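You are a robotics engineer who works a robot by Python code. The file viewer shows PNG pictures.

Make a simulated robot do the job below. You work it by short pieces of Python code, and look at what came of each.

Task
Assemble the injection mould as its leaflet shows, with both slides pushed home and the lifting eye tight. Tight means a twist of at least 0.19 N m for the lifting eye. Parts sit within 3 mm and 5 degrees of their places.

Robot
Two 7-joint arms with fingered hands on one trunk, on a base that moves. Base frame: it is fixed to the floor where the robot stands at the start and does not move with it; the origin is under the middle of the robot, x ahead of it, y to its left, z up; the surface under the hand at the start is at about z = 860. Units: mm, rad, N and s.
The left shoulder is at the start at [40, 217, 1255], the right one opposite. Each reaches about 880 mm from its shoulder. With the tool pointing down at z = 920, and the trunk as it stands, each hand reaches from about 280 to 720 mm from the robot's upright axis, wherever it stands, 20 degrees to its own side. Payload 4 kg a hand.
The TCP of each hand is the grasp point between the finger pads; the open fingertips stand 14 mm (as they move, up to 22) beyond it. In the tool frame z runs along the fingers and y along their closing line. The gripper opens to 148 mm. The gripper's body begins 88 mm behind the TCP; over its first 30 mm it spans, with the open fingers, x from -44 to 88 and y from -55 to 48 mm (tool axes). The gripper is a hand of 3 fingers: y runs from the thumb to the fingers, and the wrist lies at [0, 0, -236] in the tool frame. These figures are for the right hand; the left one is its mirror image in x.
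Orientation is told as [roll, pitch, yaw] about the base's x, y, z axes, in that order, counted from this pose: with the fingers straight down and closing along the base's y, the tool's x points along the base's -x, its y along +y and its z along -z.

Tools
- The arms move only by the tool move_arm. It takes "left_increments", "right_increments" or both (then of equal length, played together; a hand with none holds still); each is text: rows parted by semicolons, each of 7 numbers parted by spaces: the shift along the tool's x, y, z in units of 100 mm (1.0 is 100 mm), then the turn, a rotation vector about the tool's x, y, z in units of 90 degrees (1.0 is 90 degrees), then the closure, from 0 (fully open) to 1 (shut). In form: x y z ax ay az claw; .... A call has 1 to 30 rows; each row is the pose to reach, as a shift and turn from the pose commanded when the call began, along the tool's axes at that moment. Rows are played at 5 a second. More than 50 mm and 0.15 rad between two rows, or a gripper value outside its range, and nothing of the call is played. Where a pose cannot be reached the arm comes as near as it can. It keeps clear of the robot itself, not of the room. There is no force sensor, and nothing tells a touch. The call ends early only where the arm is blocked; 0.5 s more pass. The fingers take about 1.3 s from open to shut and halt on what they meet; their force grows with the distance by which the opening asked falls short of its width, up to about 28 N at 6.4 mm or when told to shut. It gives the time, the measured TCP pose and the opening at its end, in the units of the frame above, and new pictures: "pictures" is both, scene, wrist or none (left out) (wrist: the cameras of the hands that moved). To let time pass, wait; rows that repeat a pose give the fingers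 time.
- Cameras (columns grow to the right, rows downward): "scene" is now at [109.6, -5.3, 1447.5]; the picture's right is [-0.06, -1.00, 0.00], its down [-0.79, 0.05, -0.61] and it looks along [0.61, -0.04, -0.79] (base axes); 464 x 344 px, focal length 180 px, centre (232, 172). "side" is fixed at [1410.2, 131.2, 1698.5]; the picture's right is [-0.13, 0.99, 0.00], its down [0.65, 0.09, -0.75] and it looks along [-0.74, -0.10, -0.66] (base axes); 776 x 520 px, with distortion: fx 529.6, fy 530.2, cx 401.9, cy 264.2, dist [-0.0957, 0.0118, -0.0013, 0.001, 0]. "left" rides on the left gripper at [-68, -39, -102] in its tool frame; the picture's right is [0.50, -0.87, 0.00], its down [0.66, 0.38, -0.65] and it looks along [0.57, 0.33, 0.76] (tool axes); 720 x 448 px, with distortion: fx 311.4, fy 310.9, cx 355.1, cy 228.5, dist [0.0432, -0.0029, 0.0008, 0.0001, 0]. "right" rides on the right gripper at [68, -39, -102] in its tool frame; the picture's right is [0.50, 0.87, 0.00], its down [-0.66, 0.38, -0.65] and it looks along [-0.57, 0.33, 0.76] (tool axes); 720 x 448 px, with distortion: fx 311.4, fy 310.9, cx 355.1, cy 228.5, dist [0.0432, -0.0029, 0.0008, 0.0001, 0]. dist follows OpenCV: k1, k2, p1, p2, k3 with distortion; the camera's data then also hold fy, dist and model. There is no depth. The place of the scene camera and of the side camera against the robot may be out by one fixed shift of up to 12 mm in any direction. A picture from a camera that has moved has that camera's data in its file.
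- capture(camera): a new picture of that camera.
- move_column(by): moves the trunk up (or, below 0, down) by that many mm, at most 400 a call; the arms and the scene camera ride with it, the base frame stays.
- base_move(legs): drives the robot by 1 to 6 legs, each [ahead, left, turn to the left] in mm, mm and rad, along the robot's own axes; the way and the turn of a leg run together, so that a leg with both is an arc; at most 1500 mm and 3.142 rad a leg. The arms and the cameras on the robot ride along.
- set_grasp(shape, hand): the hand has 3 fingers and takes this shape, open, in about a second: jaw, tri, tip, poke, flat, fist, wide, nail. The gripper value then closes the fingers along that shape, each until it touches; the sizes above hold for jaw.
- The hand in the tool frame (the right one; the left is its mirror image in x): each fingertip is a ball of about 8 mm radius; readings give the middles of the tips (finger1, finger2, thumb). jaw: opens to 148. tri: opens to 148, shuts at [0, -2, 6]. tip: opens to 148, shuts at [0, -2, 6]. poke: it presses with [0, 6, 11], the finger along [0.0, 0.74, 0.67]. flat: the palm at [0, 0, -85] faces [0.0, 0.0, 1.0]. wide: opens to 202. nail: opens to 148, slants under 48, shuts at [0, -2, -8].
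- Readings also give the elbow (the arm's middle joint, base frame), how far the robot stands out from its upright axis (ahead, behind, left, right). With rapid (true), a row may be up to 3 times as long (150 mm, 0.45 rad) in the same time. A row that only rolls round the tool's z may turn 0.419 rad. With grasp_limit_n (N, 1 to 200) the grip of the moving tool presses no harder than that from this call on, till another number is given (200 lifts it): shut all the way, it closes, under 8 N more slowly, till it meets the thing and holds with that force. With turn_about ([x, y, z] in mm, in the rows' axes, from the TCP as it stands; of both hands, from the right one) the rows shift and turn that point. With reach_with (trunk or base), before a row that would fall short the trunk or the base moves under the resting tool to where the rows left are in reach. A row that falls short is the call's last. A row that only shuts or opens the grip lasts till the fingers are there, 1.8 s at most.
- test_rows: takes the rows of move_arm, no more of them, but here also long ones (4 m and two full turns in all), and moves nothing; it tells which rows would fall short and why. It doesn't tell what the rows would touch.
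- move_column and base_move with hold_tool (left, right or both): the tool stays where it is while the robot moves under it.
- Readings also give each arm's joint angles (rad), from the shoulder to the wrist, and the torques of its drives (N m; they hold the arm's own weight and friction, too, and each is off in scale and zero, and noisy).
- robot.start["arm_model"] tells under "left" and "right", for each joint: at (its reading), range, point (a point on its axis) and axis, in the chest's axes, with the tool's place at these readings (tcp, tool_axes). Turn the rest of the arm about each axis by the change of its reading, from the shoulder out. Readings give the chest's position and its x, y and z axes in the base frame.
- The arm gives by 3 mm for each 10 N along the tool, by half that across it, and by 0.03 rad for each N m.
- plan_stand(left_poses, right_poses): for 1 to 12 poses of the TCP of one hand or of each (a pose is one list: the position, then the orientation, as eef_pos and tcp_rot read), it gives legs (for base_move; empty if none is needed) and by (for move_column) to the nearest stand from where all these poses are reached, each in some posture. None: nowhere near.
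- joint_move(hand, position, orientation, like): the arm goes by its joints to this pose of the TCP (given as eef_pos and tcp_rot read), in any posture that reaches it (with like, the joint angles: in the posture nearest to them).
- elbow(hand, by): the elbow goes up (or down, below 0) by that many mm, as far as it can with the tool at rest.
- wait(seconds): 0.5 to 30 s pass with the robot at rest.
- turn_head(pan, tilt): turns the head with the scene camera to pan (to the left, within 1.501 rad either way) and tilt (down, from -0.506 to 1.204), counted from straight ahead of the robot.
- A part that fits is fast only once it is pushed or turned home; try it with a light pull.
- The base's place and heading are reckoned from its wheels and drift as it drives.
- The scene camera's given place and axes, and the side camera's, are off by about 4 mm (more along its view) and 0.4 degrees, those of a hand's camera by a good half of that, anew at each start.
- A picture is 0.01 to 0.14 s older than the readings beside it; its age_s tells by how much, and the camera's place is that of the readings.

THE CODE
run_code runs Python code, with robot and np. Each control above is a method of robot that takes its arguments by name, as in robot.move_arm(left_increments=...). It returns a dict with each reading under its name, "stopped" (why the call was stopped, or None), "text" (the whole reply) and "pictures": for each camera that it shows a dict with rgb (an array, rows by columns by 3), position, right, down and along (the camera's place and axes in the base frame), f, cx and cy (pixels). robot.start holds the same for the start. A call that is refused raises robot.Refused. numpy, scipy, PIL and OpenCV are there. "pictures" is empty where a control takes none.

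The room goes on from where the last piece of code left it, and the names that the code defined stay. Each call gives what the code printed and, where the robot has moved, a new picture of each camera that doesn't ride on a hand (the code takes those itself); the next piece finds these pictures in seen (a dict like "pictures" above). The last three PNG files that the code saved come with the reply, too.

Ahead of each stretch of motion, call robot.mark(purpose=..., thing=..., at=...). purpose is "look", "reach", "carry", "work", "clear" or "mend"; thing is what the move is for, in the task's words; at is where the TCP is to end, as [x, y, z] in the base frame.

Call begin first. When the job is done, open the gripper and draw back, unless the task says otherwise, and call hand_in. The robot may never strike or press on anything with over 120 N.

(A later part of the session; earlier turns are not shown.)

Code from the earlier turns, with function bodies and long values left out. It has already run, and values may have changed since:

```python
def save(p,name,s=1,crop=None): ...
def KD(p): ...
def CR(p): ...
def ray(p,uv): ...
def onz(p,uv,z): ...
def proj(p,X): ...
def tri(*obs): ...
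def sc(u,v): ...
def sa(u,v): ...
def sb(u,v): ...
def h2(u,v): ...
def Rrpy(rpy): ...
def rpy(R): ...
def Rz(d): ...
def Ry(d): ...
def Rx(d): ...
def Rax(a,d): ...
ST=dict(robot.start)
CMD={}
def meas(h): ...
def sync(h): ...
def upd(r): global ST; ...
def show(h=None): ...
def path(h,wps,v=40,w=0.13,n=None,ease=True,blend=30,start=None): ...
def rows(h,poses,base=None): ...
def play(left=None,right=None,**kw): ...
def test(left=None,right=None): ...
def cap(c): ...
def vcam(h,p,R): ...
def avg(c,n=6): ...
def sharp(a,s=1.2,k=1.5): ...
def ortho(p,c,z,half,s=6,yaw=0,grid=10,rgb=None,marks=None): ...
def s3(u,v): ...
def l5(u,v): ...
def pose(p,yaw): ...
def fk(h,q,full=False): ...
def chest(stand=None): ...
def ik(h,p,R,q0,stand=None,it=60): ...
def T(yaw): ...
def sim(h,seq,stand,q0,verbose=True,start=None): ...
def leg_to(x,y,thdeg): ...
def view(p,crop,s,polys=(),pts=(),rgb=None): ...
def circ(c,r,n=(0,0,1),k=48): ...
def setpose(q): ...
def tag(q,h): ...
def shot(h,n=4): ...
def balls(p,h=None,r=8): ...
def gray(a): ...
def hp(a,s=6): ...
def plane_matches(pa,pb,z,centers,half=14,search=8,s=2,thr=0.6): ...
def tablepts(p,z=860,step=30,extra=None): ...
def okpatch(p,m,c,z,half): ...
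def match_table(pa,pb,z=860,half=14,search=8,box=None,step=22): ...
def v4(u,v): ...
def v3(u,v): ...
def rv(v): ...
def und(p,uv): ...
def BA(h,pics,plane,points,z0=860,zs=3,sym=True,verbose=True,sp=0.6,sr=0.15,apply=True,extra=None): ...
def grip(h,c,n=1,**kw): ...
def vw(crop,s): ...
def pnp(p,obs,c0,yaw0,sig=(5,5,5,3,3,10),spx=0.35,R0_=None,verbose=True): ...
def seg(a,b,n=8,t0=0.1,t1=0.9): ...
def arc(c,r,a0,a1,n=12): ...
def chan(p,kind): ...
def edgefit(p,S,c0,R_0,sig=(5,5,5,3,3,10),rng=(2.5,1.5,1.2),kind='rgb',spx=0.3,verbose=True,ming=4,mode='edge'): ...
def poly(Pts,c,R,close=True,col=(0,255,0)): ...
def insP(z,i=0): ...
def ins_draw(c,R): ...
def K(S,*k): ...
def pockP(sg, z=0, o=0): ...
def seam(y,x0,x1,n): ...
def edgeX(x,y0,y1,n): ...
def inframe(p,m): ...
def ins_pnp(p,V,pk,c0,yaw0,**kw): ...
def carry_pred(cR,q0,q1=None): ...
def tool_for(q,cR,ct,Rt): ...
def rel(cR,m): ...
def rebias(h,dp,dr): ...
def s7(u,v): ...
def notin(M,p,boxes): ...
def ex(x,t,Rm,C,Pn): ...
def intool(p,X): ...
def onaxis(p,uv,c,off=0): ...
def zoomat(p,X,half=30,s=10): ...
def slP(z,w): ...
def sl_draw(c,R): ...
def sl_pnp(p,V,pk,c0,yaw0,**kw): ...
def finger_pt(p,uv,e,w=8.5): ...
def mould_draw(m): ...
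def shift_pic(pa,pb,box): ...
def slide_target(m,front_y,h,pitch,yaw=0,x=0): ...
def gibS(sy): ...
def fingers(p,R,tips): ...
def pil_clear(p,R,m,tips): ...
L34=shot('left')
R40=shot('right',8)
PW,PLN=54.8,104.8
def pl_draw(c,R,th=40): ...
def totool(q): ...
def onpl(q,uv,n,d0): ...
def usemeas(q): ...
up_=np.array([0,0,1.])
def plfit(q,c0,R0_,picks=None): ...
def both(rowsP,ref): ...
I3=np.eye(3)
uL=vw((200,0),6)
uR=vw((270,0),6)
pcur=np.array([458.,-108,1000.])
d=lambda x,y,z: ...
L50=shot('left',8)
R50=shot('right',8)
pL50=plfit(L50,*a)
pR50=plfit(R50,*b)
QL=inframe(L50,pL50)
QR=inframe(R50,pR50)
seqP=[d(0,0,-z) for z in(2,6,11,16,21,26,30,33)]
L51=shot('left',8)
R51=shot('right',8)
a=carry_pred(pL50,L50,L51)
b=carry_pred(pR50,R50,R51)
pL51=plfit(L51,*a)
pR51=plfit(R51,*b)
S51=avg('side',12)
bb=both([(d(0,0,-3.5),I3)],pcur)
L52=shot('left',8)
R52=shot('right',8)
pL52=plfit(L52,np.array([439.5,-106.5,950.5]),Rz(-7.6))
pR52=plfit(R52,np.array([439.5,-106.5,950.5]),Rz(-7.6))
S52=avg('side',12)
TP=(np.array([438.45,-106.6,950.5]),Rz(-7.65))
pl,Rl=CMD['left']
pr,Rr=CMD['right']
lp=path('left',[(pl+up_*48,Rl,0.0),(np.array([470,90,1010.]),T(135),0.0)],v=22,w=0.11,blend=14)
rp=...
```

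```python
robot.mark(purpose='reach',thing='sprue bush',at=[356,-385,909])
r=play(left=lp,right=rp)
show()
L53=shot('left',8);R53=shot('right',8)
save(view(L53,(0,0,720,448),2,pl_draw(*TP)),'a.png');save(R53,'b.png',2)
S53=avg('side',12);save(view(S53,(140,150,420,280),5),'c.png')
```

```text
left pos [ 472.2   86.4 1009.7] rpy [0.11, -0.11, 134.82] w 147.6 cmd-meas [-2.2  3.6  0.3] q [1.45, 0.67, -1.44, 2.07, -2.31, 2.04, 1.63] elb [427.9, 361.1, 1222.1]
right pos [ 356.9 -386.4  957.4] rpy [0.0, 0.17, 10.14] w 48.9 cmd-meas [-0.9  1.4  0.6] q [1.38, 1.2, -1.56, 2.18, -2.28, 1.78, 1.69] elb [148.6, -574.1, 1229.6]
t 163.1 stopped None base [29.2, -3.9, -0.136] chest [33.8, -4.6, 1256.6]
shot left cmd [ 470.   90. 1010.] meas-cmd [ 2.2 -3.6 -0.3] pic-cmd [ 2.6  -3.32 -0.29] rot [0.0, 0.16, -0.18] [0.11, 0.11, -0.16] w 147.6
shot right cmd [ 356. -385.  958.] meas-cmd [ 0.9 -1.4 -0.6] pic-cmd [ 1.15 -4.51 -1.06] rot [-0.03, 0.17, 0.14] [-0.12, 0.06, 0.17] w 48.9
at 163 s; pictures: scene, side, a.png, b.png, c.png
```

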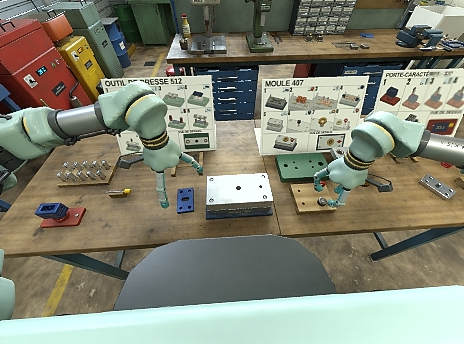

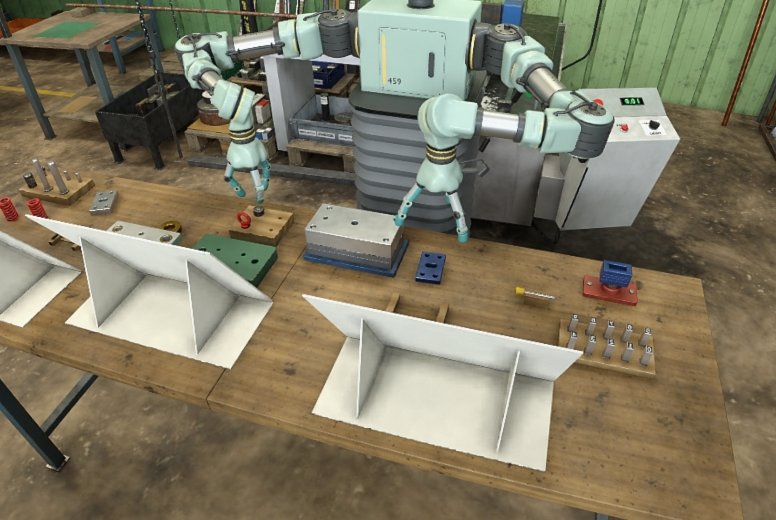

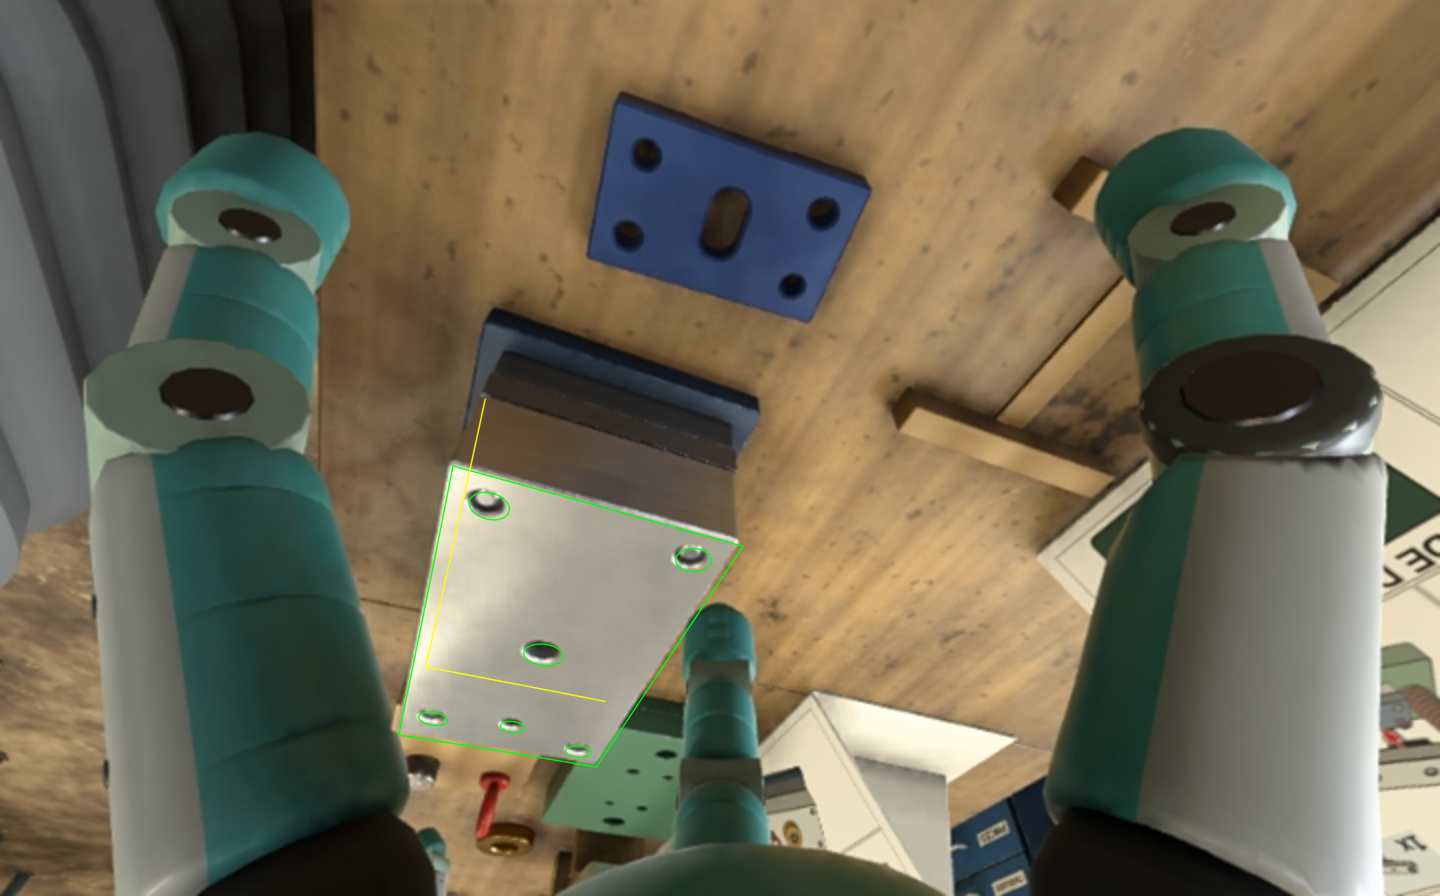

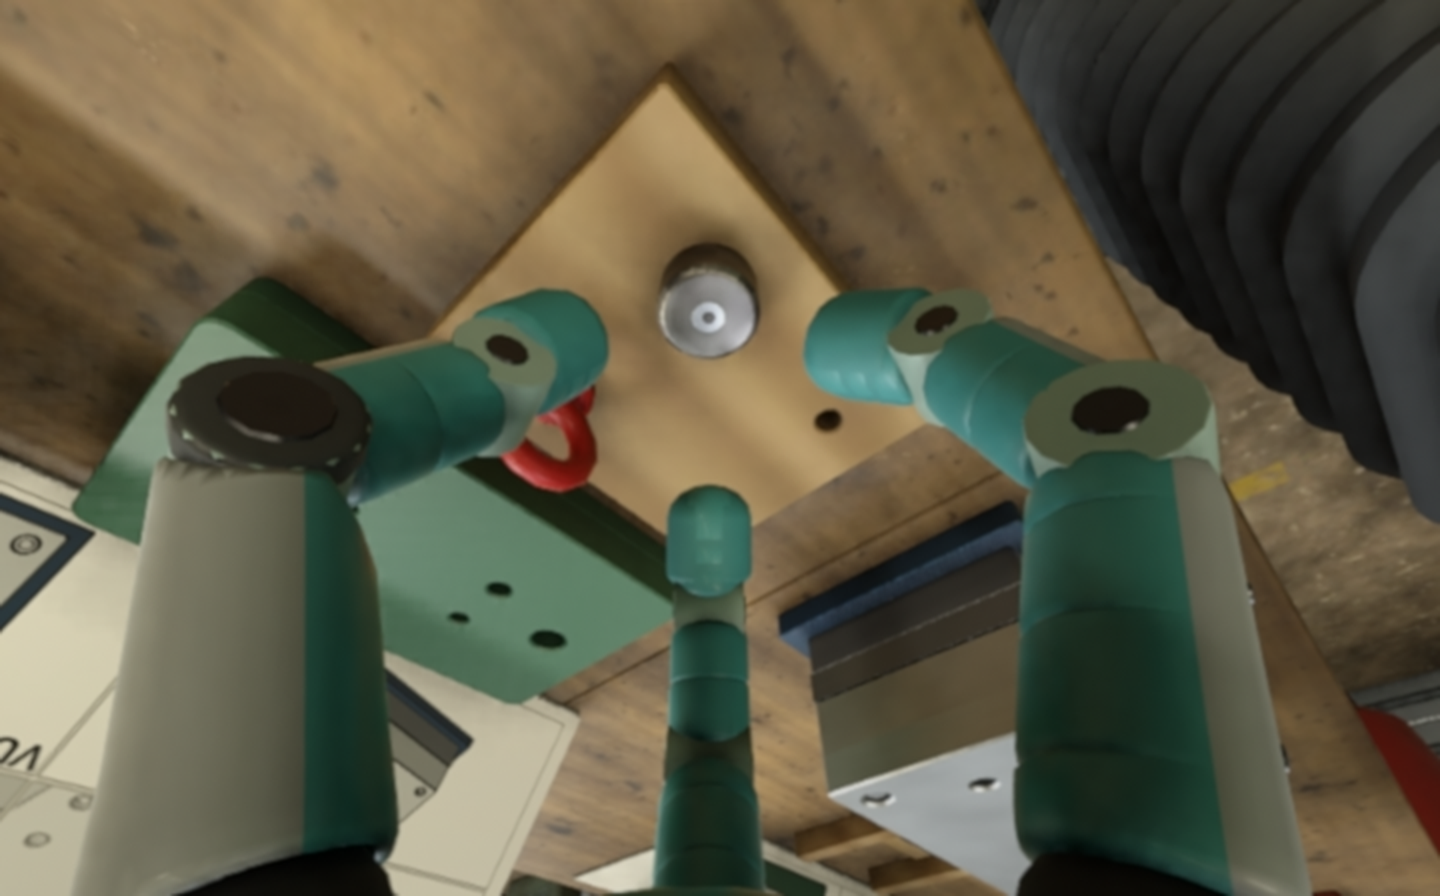

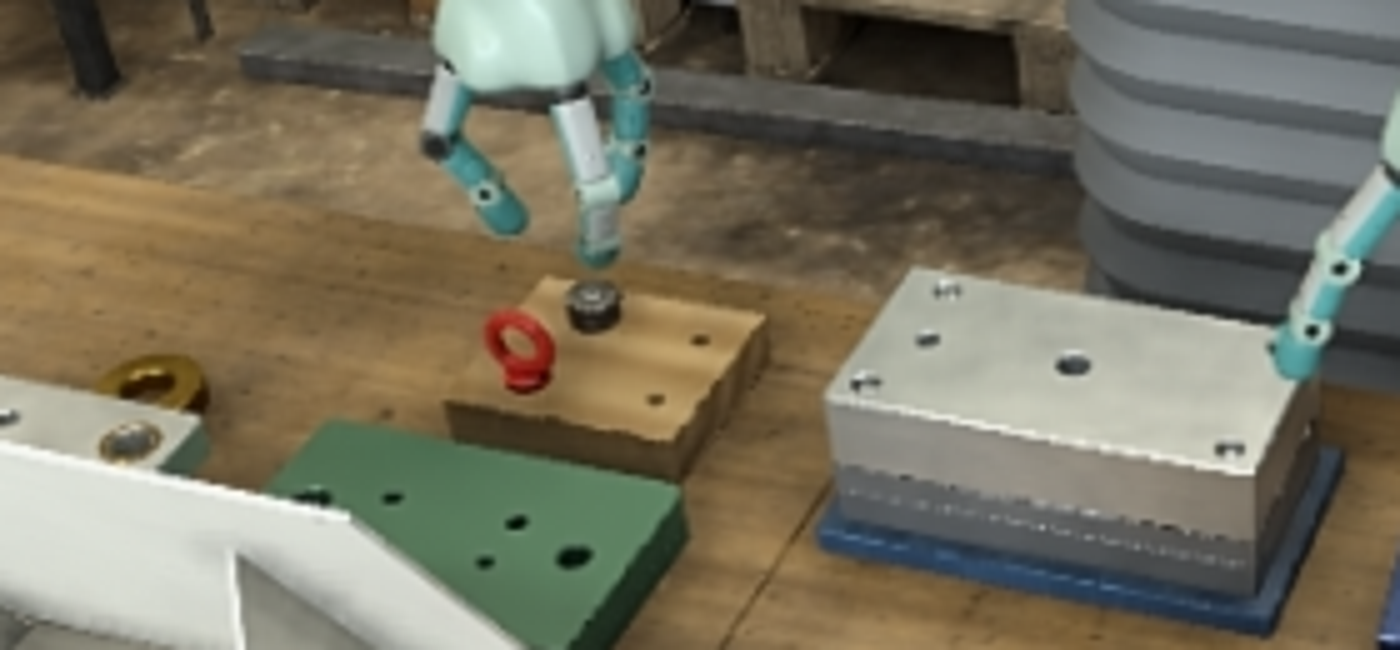

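```python
B0=np.array([356,-385,908.])
def around(q,X,half,s,polys=(),pts=()):
    u,v=proj(q,np.array([X]))[0];cr=(int(u-half),int(v-half),int(u-half)+2*half,int(v-half)+2*half);return view(q,cr,s,polys,pts),cr
def bushdraw(c,r=14,h=18): return [(circ(c,r),(0,255,0)),(circ(c-[0,0,h],r),(255,255,0))]
ims=[];crs=[]
for q,half in[(R53,45),(R40,45),(L34,30),(L53,15)]:
    im,cr=around(q,B0-[0,0,8],half,630/(2*half),bushdraw(B0));ims.append(im[:630,:630]);crs.append(cr)
print(crs)
save(np.vstack([np.hstack(ims[:2]),np.hstack(ims[2:])]),'a.png')
```

```text
[(309, 101, 399, 191), (338, 59, 428, 149), (304, 301, 364, 361), (192, 372, 222, 402)]
at 163 s; pictures: a.png
```

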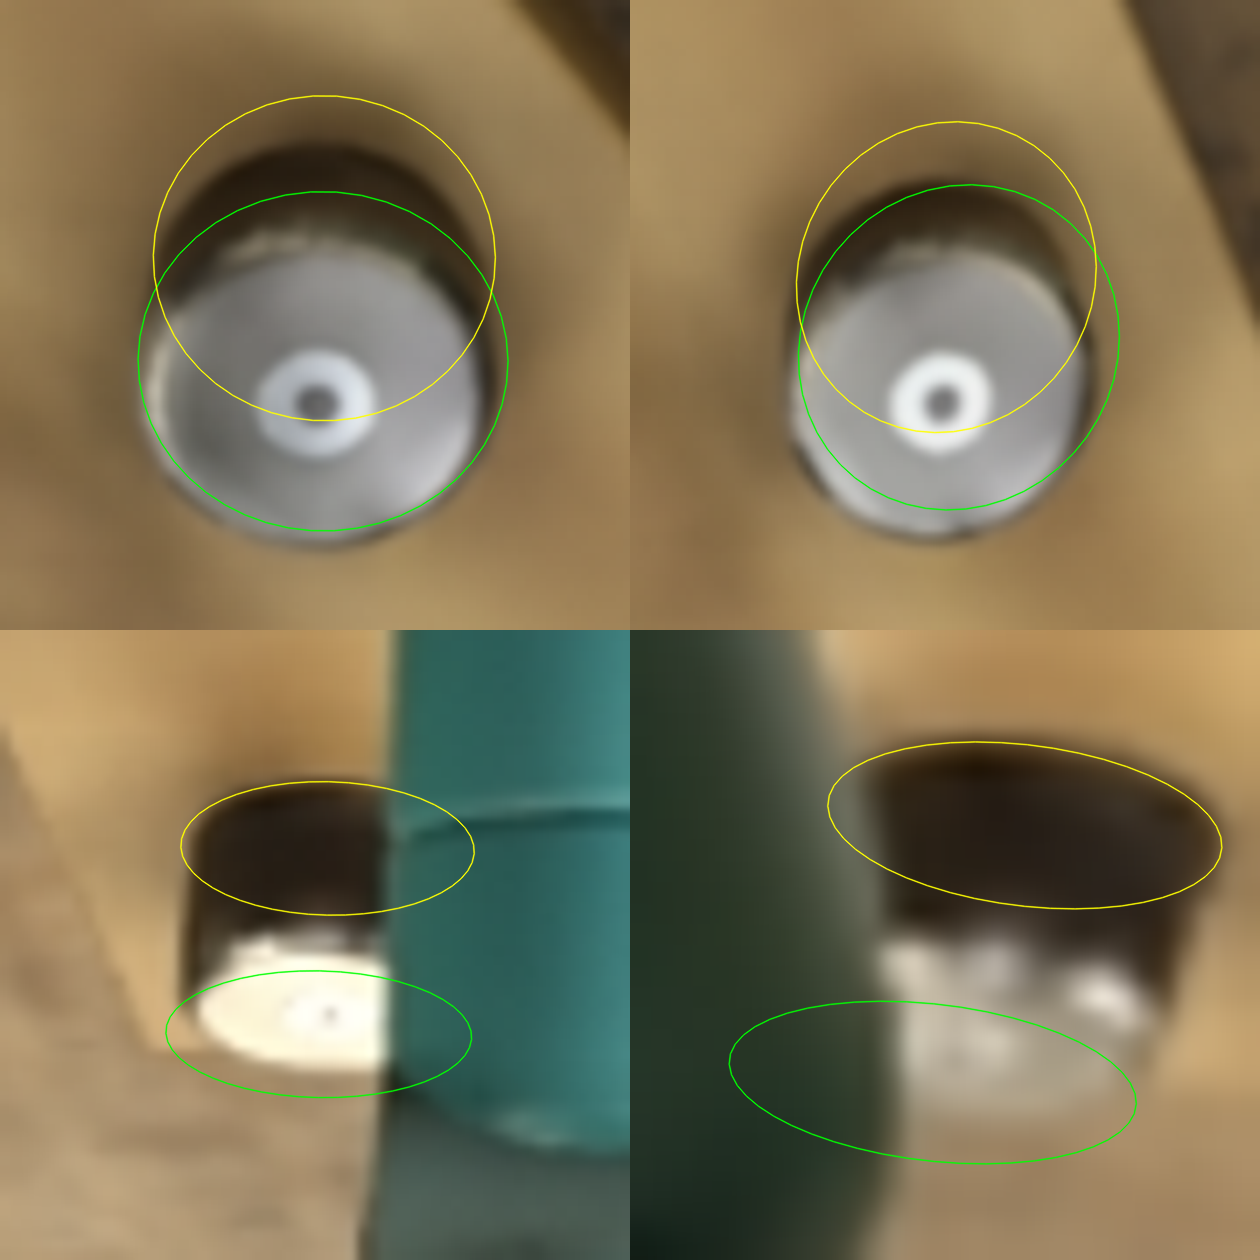

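```python
o=[(R53,vw(crs[0],7)(317,404)),(R40,vw(crs[1],7)(941-630,403)),(L34,vw(crs[2],10.5)(330,1014-630)),(L53,vw(crs[3],21)(985-630,1045-630))]
X,e=tri(*o);print(X,e)
print(tri(o[0],o[2]),tri(o[0],o[1]),tri(o[0],o[3]))
B0=onz(R53,o[0][1],X[2]);print(B0)
ims=[]
for q,half in[(R53,45),(R40,45),(L34,30),(L53,15)]:
    im,cr=around(q,B0-[0,0,8],half,630/(2*half),bushdraw(B0-[0,0,1],13.5,15));ims.append(im[:630,:630])
save(np.vstack([np.hstack(ims[:2]),np.hstack(ims[2:])]),'a.png')
```

```text
[ 358.89 -382.44  906.78] [0.7, 0.9, 1.2, 0.6]
(array([ 358.2 , -383.08,  907.17]), [0.6, 0.6]) (array([ 360.16, -381.68,  904.15]), [0.5, 0.5]) (array([ 359.05, -382.85,  906.04]), [0.2, 0.2])
[ 358.94 -383.13  906.78]
at 163 s; pictures: a.png
```

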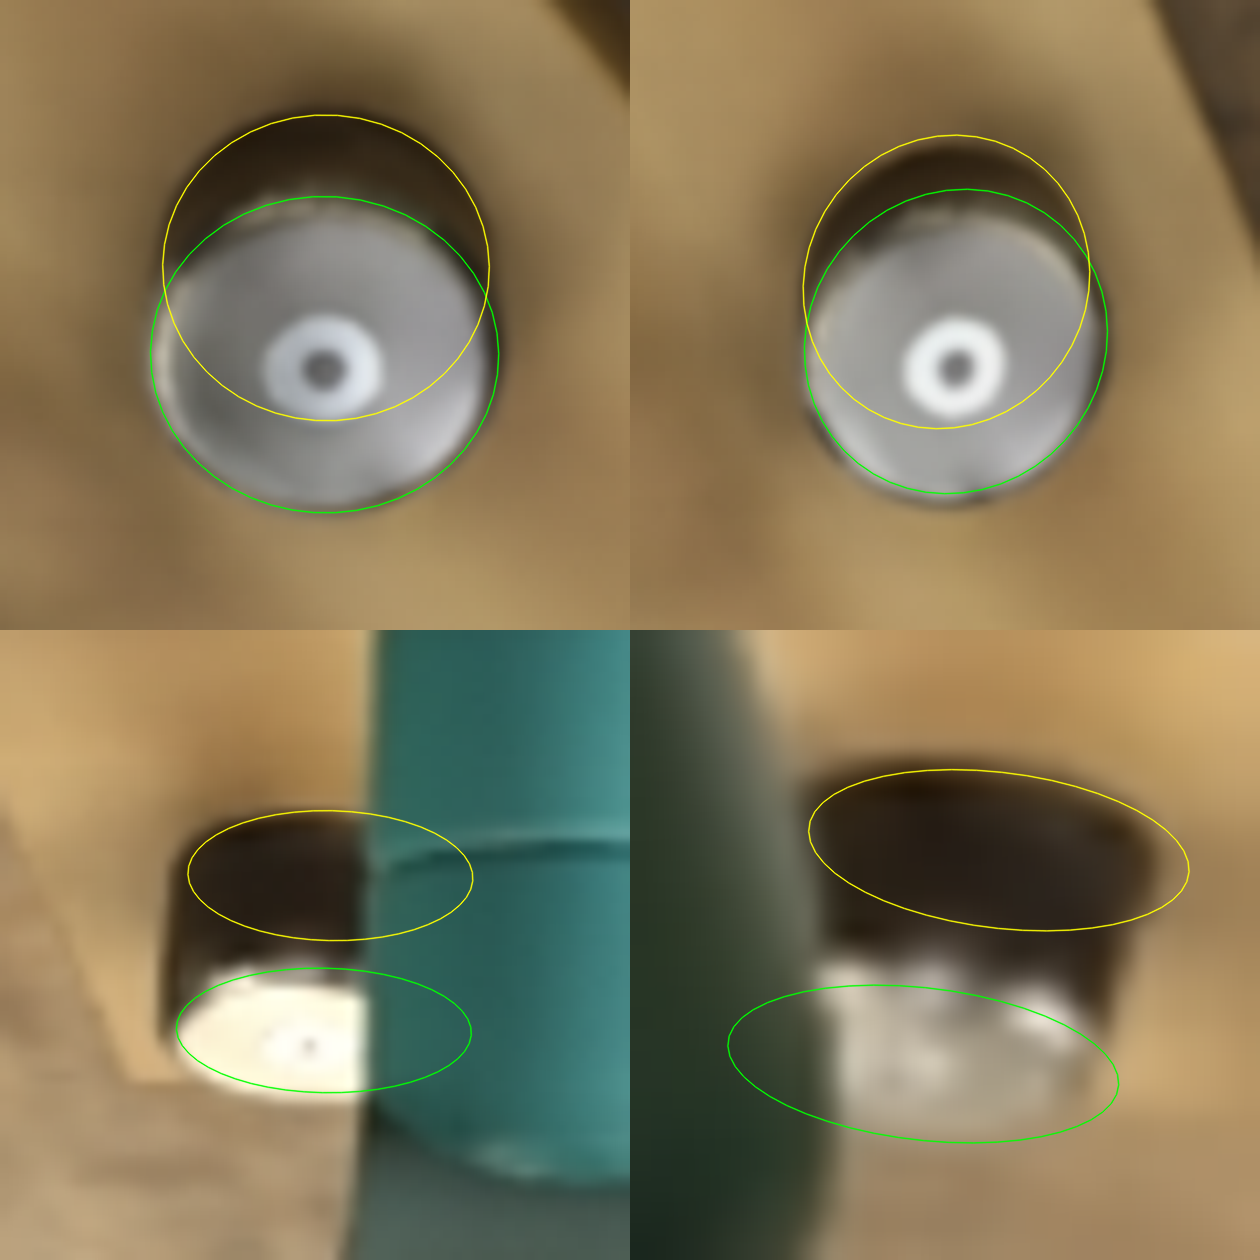

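```python
g=np.array([358.9,-383.1,907.8])
robot.mark(purpose='reach',thing='sprue bush',at=g.round().tolist())
rp=path('right',[(g+up_*26,T(10),0.70),(g,T(10),0.72)],v=14,n=6,blend=8)
r=play(right=rp)
show('right')
R54=shot('right',6)
def tipsdraw(h):
    p,R=CMD[h];q=shotcam(h) if False else None
    return [(circ(p+R@np.array(t),8),(255,0,0)) for t in ST[h+'_fingertips']]
save(view(R54,(230,110,490,330),5,bushdraw(B0-[0,0,1],13.6,15)),'a.png')
```

```text
right pos [ 360.  -385.2  906.8] rpy [0.0, 0.06, 10.08] w 41.9 cmd-meas [-1.1  2.1  1. ] q [1.26, 1.17, -1.58, 2.13, -2.34, 1.66, 1.74] elb [153.3, -567.4, 1204.9]
t 164.8 stopped None base [29.2, -3.9, -0.138] chest [33.7, -4.7, 1256.6]
shot right cmd [ 358.9 -383.1  907.8] meas-cmd [ 1.1 -2.1 -1. ] pic-cmd [-0.19 -2.62 -0.37] rot [-0.01, 0.06, 0.08] [-0.06, 0.2, 0.26] w 41.9
at 165 s; pictures: scene, side, a.png
```

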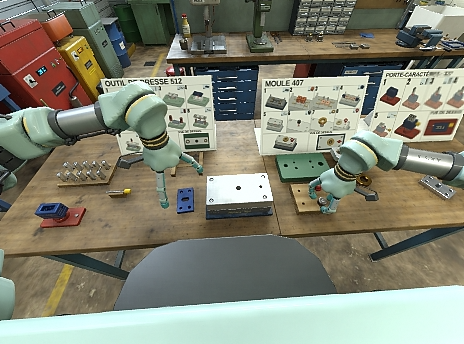

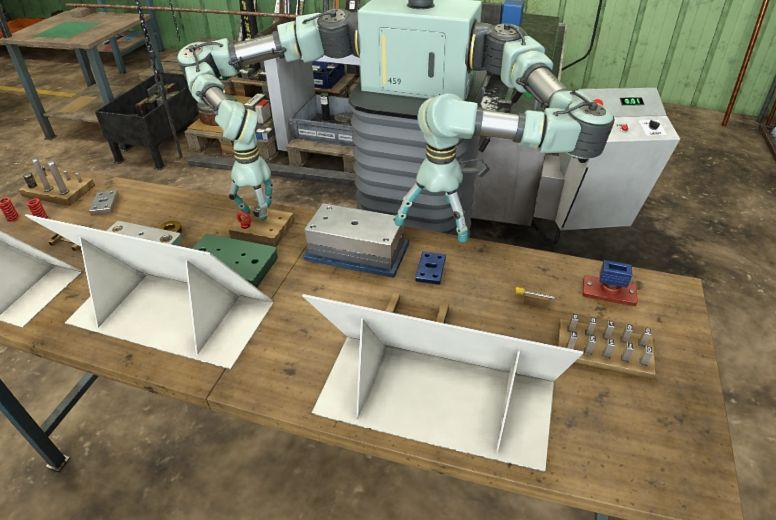

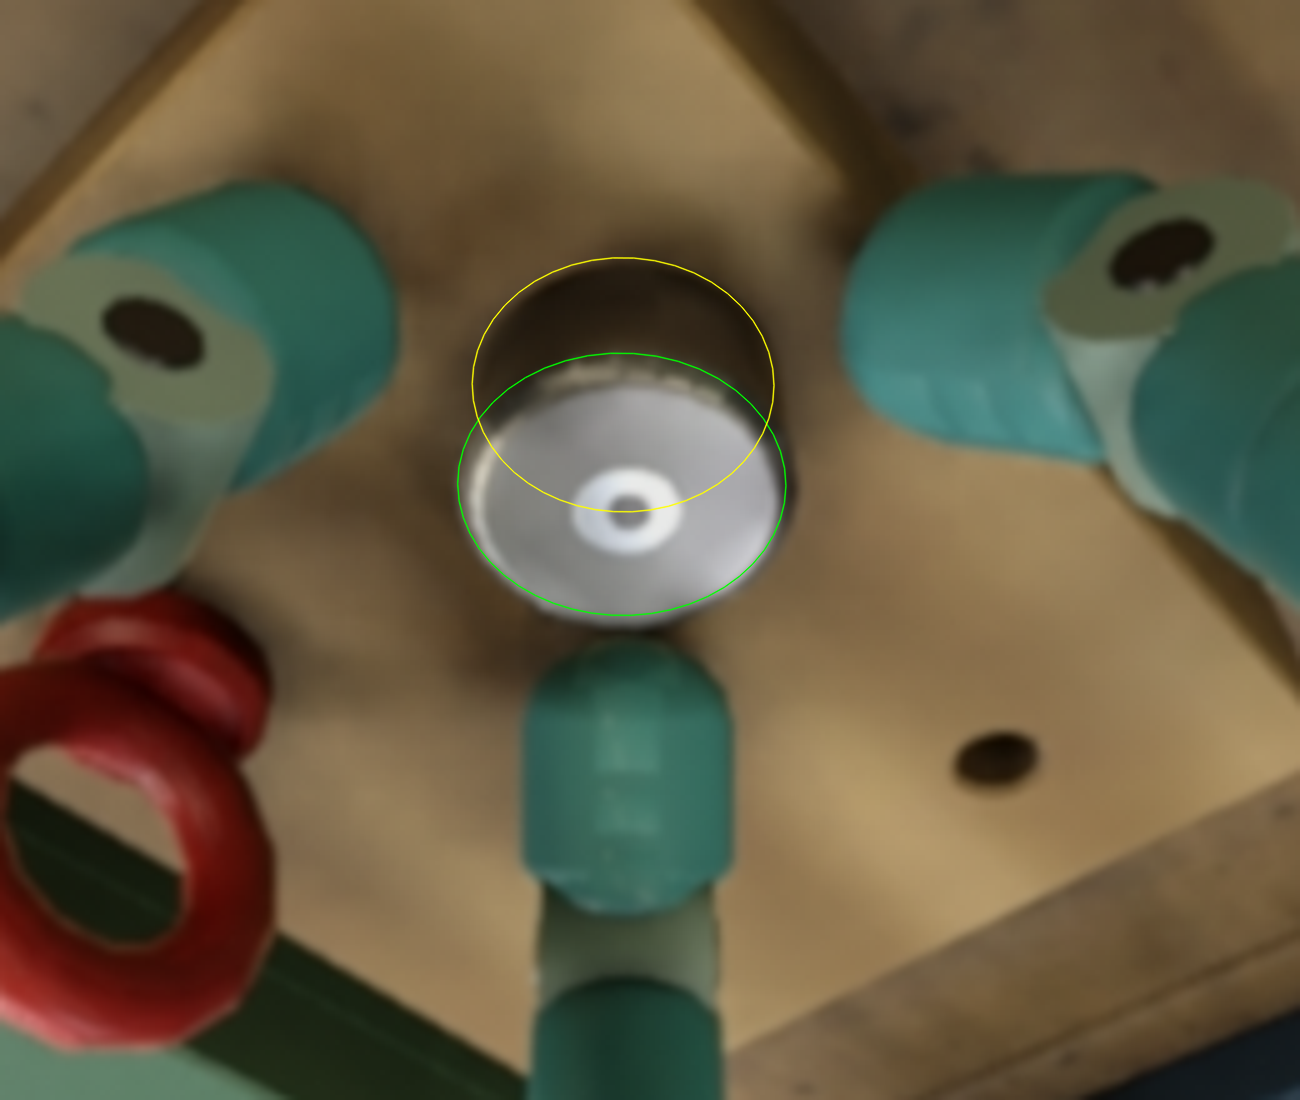

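```python
r=grip('right',1.0,2,grasp_limit_n=10)
show('right');print(ST['right_fingertips'],ST['right_joint torques'])
R55=shot('right',6)
save(view(R55,(230,110,490,330),5,bushdraw(B0-[0,0,1],13.6,15)),'a.png')
```

```text
right pos [ 359.9 -385.2  906.4] rpy [0.0, 0.17, 10.08] w 23.8 cmd-meas [-1.   2.1  1.4] q [1.26, 1.17, -1.58, 2.13, -2.34, 1.66, 1.74] elb [153.3, -567.4, 1204.9]
t 166.7 stopped None base [29.2, -3.9, -0.136] chest [33.8, -4.8, 1256.6]
[[17.7, 10.6, 6.1], [-16.5, 10.0, 6.6], [-0.5, -20.4, 5.7]] [8.96, 5.35, 4.98, 2.31, 0.12, 0.05, 0.06]
shot right cmd [ 358.9 -383.1  907.8] meas-cmd [ 1.  -2.1 -1.4] pic-cmd [-0.3  -2.63 -0.68] rot [-0.03, 0.17, 0.08] [-0.07, 0.21, 0.25] w 23.8
at 167 s; pictures: scene, side, a.png
```

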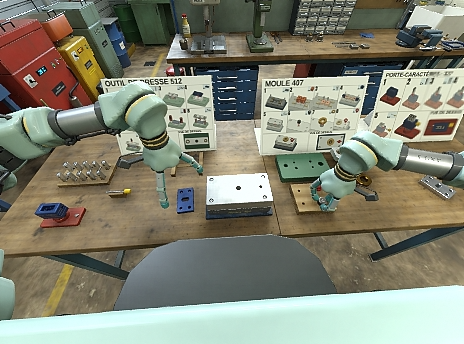

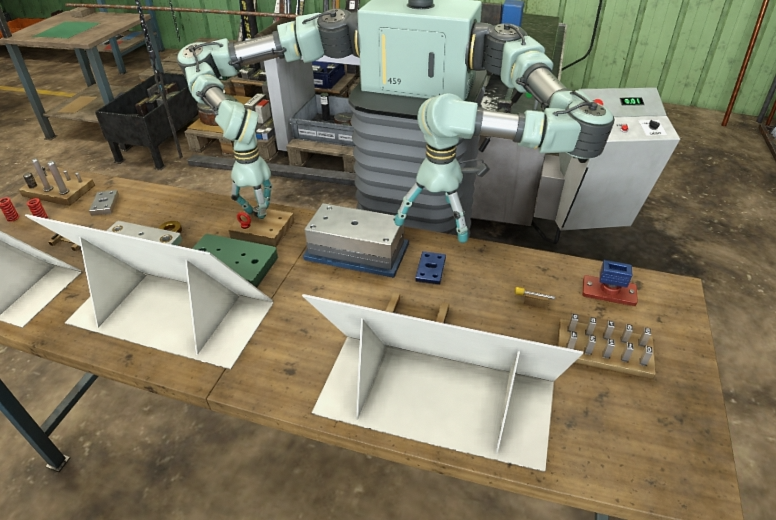

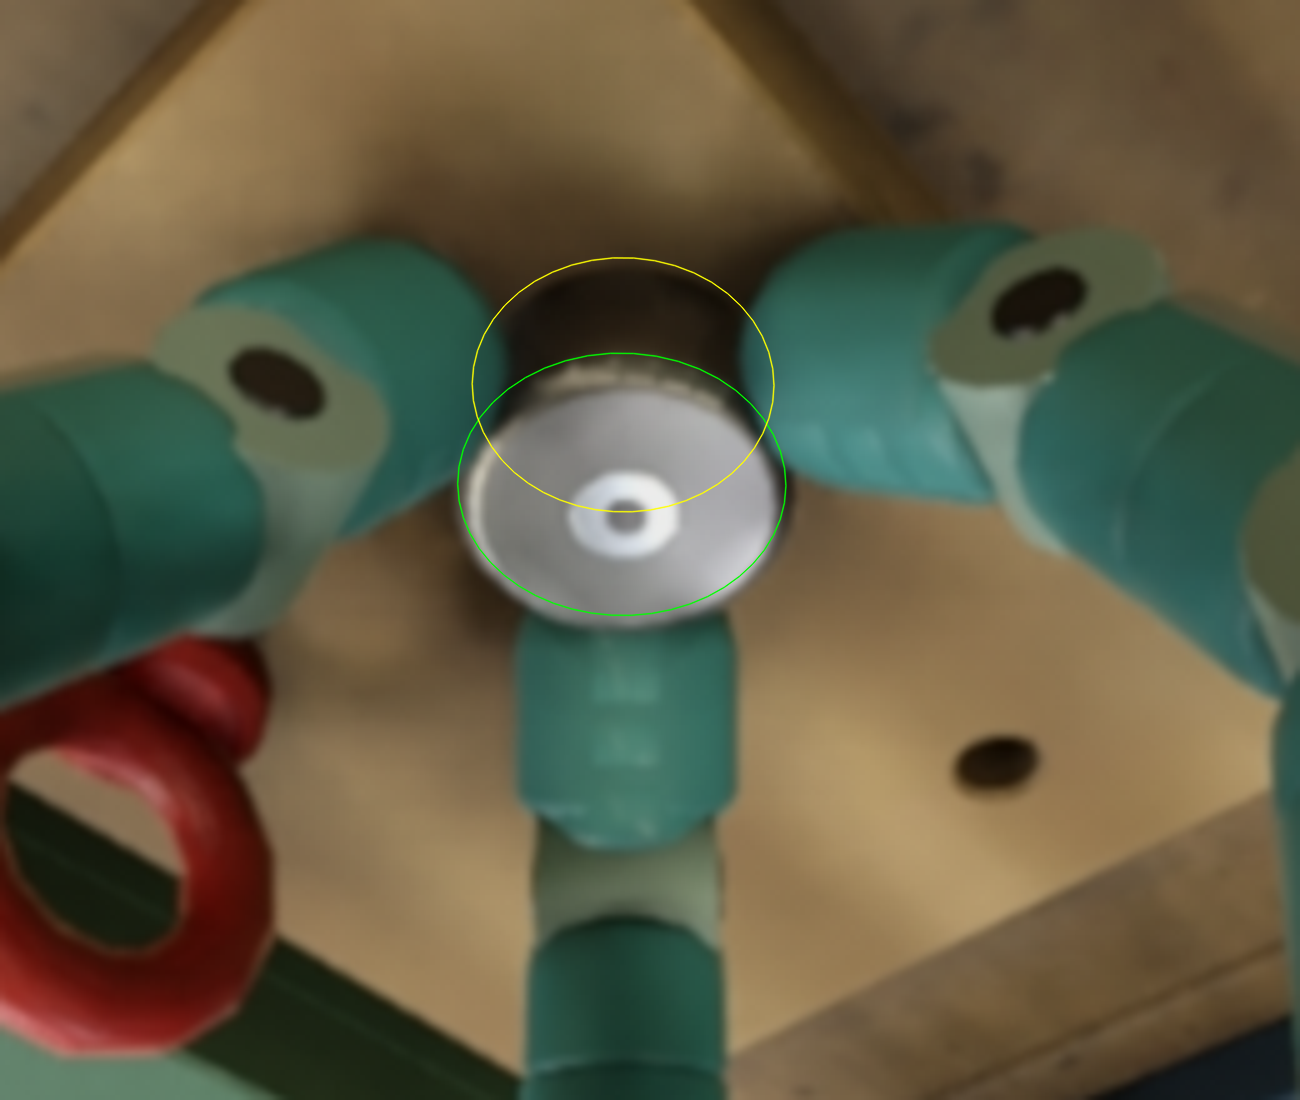

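```python
p,R=CMD['right']
tg=np.array([TP[0][0],TP[0][1],1006.])
robot.mark(purpose='carry',thing='sprue bush',at=[438,-107,968])
rp=[(p+up_*z,R,1.0) for z in(3,9,18,29)]
rp+=path('right',[(p+up_*62,R,1),(np.array([385,-295,1014.]),T(14),1),(np.array([428,-145,1014.]),T(20),1),(tg,T(20),1)],v=32,start=(p+up_*29,R,1.0),blend=25)
print(np.array([x[0] for x in rp]))
r=play(right=rp)
show('right');print(ST['right_fingertips'],ST['right_joint torques'])
R56=shot('right',8);L56=shot('left',8)
save(view(R56,(230,60,490,330),4.5,pl_draw(*TP)),'a.png');save(view(L56,(190,280,350,420),8,pl_draw(*TP)),'b.png')
S56=avg('side',12);save(view(S56,(310,170,400,250),12),'c.png')
```

```text
[[ 358.9  -383.1   910.8 ]
 [ 358.9  -383.1   916.8 ]
 [ 358.9  -383.1   925.8 ]
 [ 358.9  -383.1   936.8 ]
 [ 358.9  -383.1   947.16]
 [ 359.9  -379.72  967.15]
 [ 366.37 -357.89  982.45]
 [ 373.95 -332.31  995.28]
 [ 381.55 -306.6  1007.55]
 [ 389.43 -279.51 1013.65]
 [ 397.58 -251.13 1014.  ]
 [ 405.74 -222.67 1014.  ]
 [ 413.89 -194.21 1014.  ]
 [ 422.05 -165.75 1014.  ]
 [ 430.03 -137.44 1012.05]
 [ 435.78 -116.4  1008.04]
 [ 438.45 -106.6  1006.  ]]
right pos [ 439.2 -106.7 1004.8] rpy [0.17, -0.17, 19.94] w 24.2 cmd-meas [-0.75  0.1   1.2 ] q [1.47, 0.38, -1.5, 1.97, -2.31, 2.0, 2.0] elb [368.9, -377.3, 1223.0]
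t 171.0 stopped None base [29.2, -3.9, -0.136] chest [34.7, -3.6, 1258.5]
[[17.3, 8.2, 5.7], [-16.5, 8.7, 6.4], [-0.2, -19.6, 5.9]] [13.05, 1.04, 5.19, 1.83, 0.11, -0.05, 0.01]
shot right cmd [ 438.45 -106.6  1006.  ] meas-cmd [ 0.75 -0.1  -1.2 ] pic-cmd [ 1.61 -1.01  0.58] rot [0.22, -0.1, -0.06] [0.34, -0.04, -0.13] w 24.2
shot left cmd [ 470.   90. 1010.] meas-cmd [ 1.  -1.6  0.1] pic-cmd [ 2.67 -2.3  -0.89] rot [0.0, 0.16, -0.07] [-0.04, 0.1, -0.2] w 147.6
at 171 s; pictures: scene, side, a.png, b.png, c.png
```

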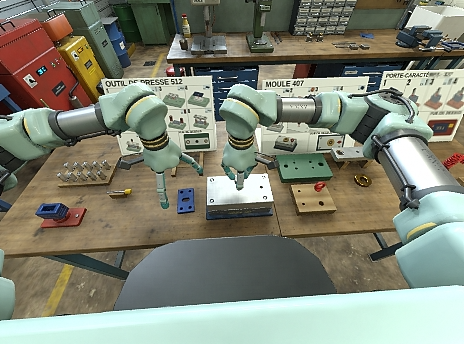

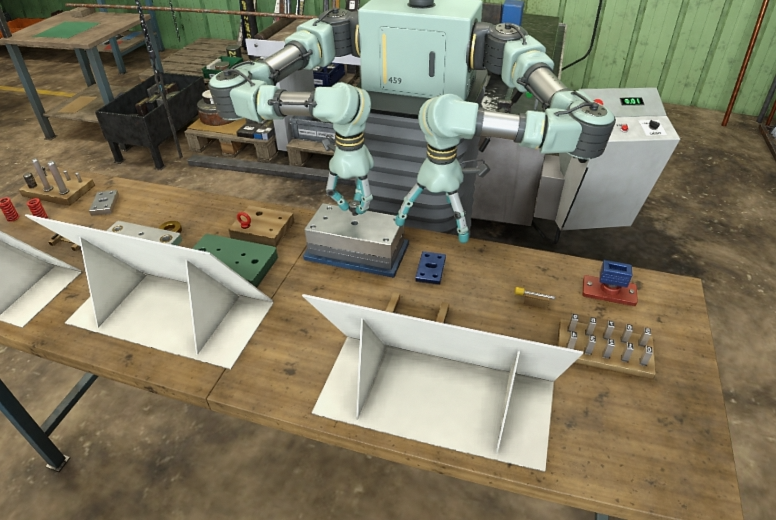

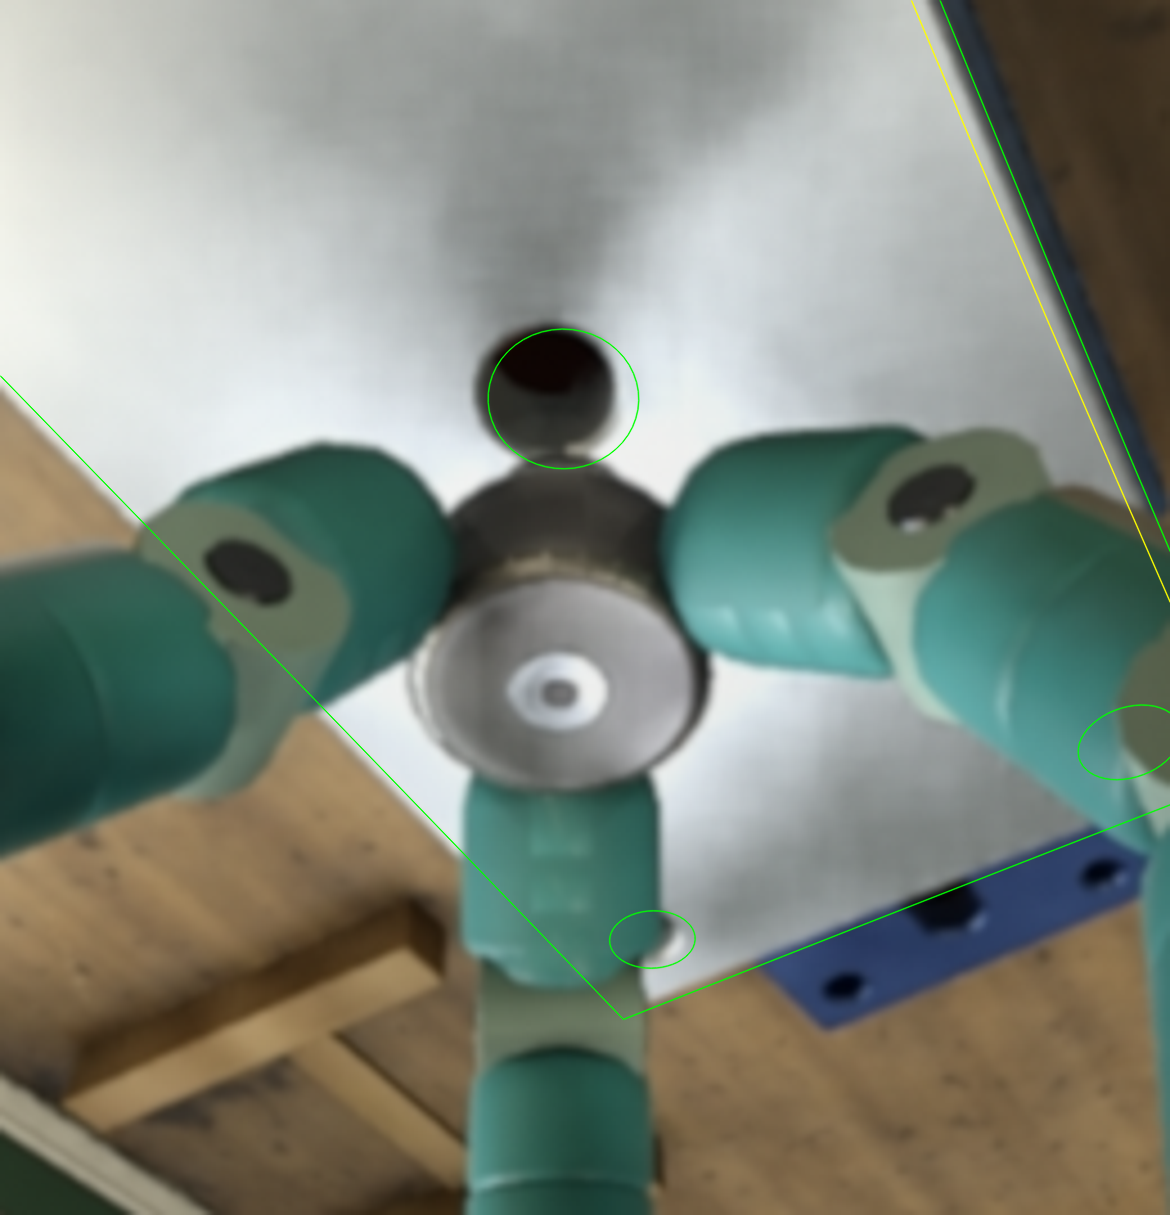

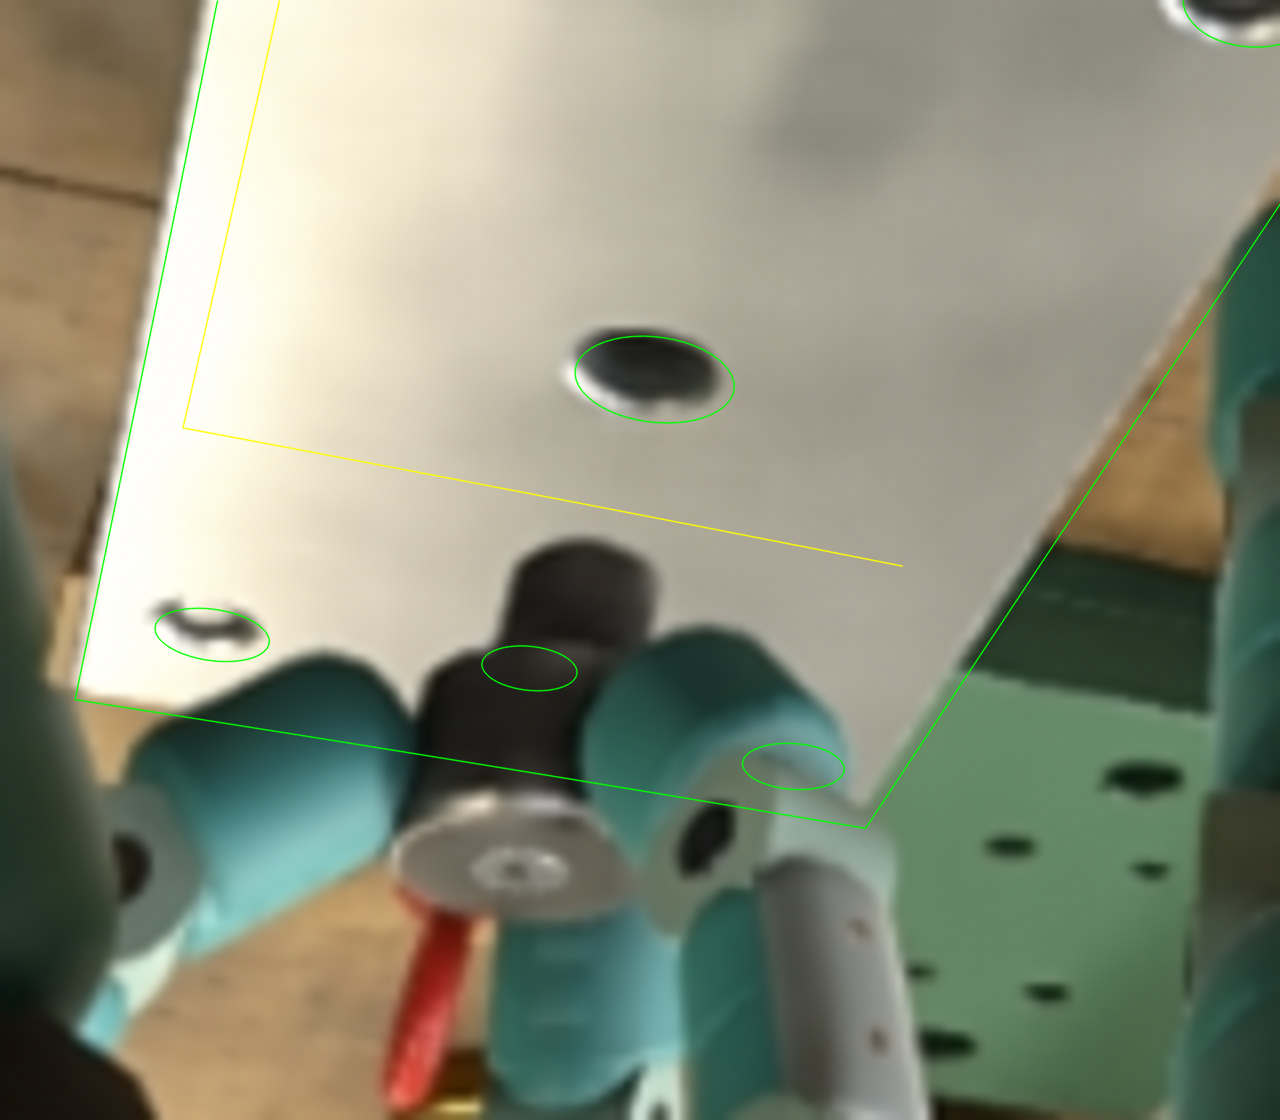

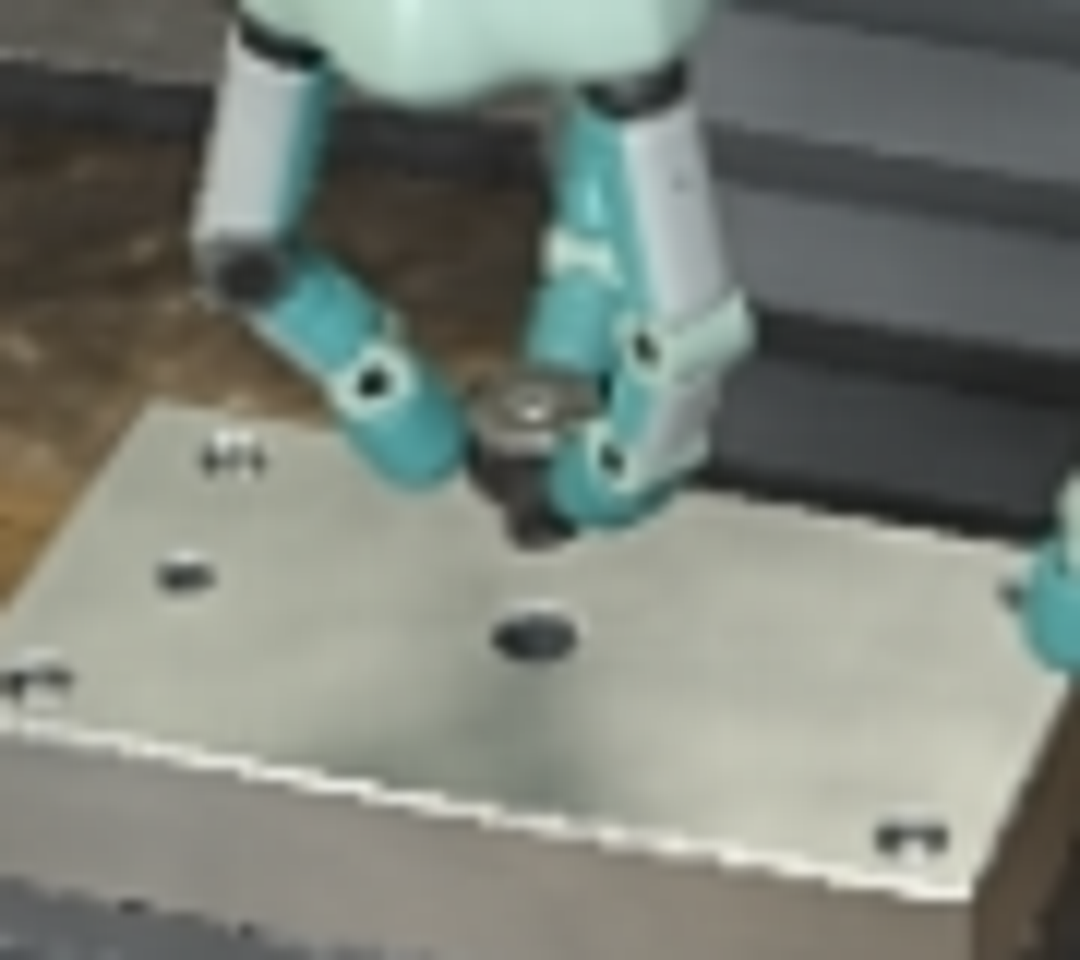

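```python
def vis_ok(q,S,cR):
    X=np.array([s[0] for s in S])@cR[1].T+cR[0];uv=proj(q,X)
    return [s for s,u in zip(S,uv) if 4<u[0]<716 and 4<u[1]<444]
SLv=seg((-PW,PLN,0),(PW,PLN,0),8)+seg((-PW-.2,-95,0),(-PW-.2,95,0),10)+seg((PW+.2,30,0),(PW+.2,100,0),6)+seg((PW+.2,-90,0),(PW+.2,-10,0),6)+arc((0,0,0),9.1,0,340,12)+arc((40,89.6,0),7.1,0,340,10)+arc((-40,89.6,0),7.1,0,340,10)
tL56=edgefit(L56,SLv,*TP,sig=(3,3,3,.3,.3,.5),rng=(2.5,1.5,1.2))
SRv=seg((PW+.2,-70,0),(PW+.2,-15,0),6)+seg((PW+.2,25,0),(PW+.2,48,0),3)+seg((-PW-.2,-10,0),(-PW-.2,45,0),6)+seg((-10,PLN,0),(40,PLN,0),5)+arc((0,0,0),9.1,100,400,12)
tR56=edgefit(R56,vis_ok(R56,SRv,TP),*TP,sig=(3,3,3,.3,.3,.5),rng=(4,2,1.2));print(np.round(edgefit.e,1))
QL=inframe(L56,tL56);QR=inframe(R56,tR56)
top,e=tri((QL,vw((190,280),8)(519,871)),(QR,vw((230,60),4.5)(558,692)));print(top,e)
def bd(top,n=np.array([0,0,1.]),L=15): return [(circ(top-n*1,13.6,n),(0,255,0)),(circ(top-n*16,13.6,n),(255,255,0)),(circ(top-n*(16+L-2),7.8,n),(255,0,255)),(circ(top-n*(16+L),6,n),(255,0,255)),(circ((0,0,0),9.1),(0,255,255))]
save(view(QR,(290,110,420,260),8,bd(top)),'a.png');save(view(QL,(225,310,305,410),12,bd(top)),'b.png')
```

```text
fit c [437.53, -106.39, 948.17] rpy [0.23, 0.31, -7.51] sd [0.08, 0.29, 0.18, 0.11, 0.14, 0.06] n 48 / 62 rms 0.37
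fit c [439.48, -107.82, 950.11] rpy [-0.04, 0.06, -7.63] sd [0.07, 0.12, 0.22, 0.09, 0.21, 0.11] n 28 / 32 rms 0.25
[ 0.2 -0.   0.  -0.  -0.1 -0.1  0.1 -0.1 -0.1  0.  -0.2 -0.   0.   0.   0.4  0.2 -0.2 -0.  -0.  -0.   0.8  nan  nan  nan  0.5  0.1  0.4 -0.  -0.2  0.2  0.5
  nan]
[-1.16  1.09 57.18] [0.1, 0.1]
at 171 s; pictures: a.png, b.png
```

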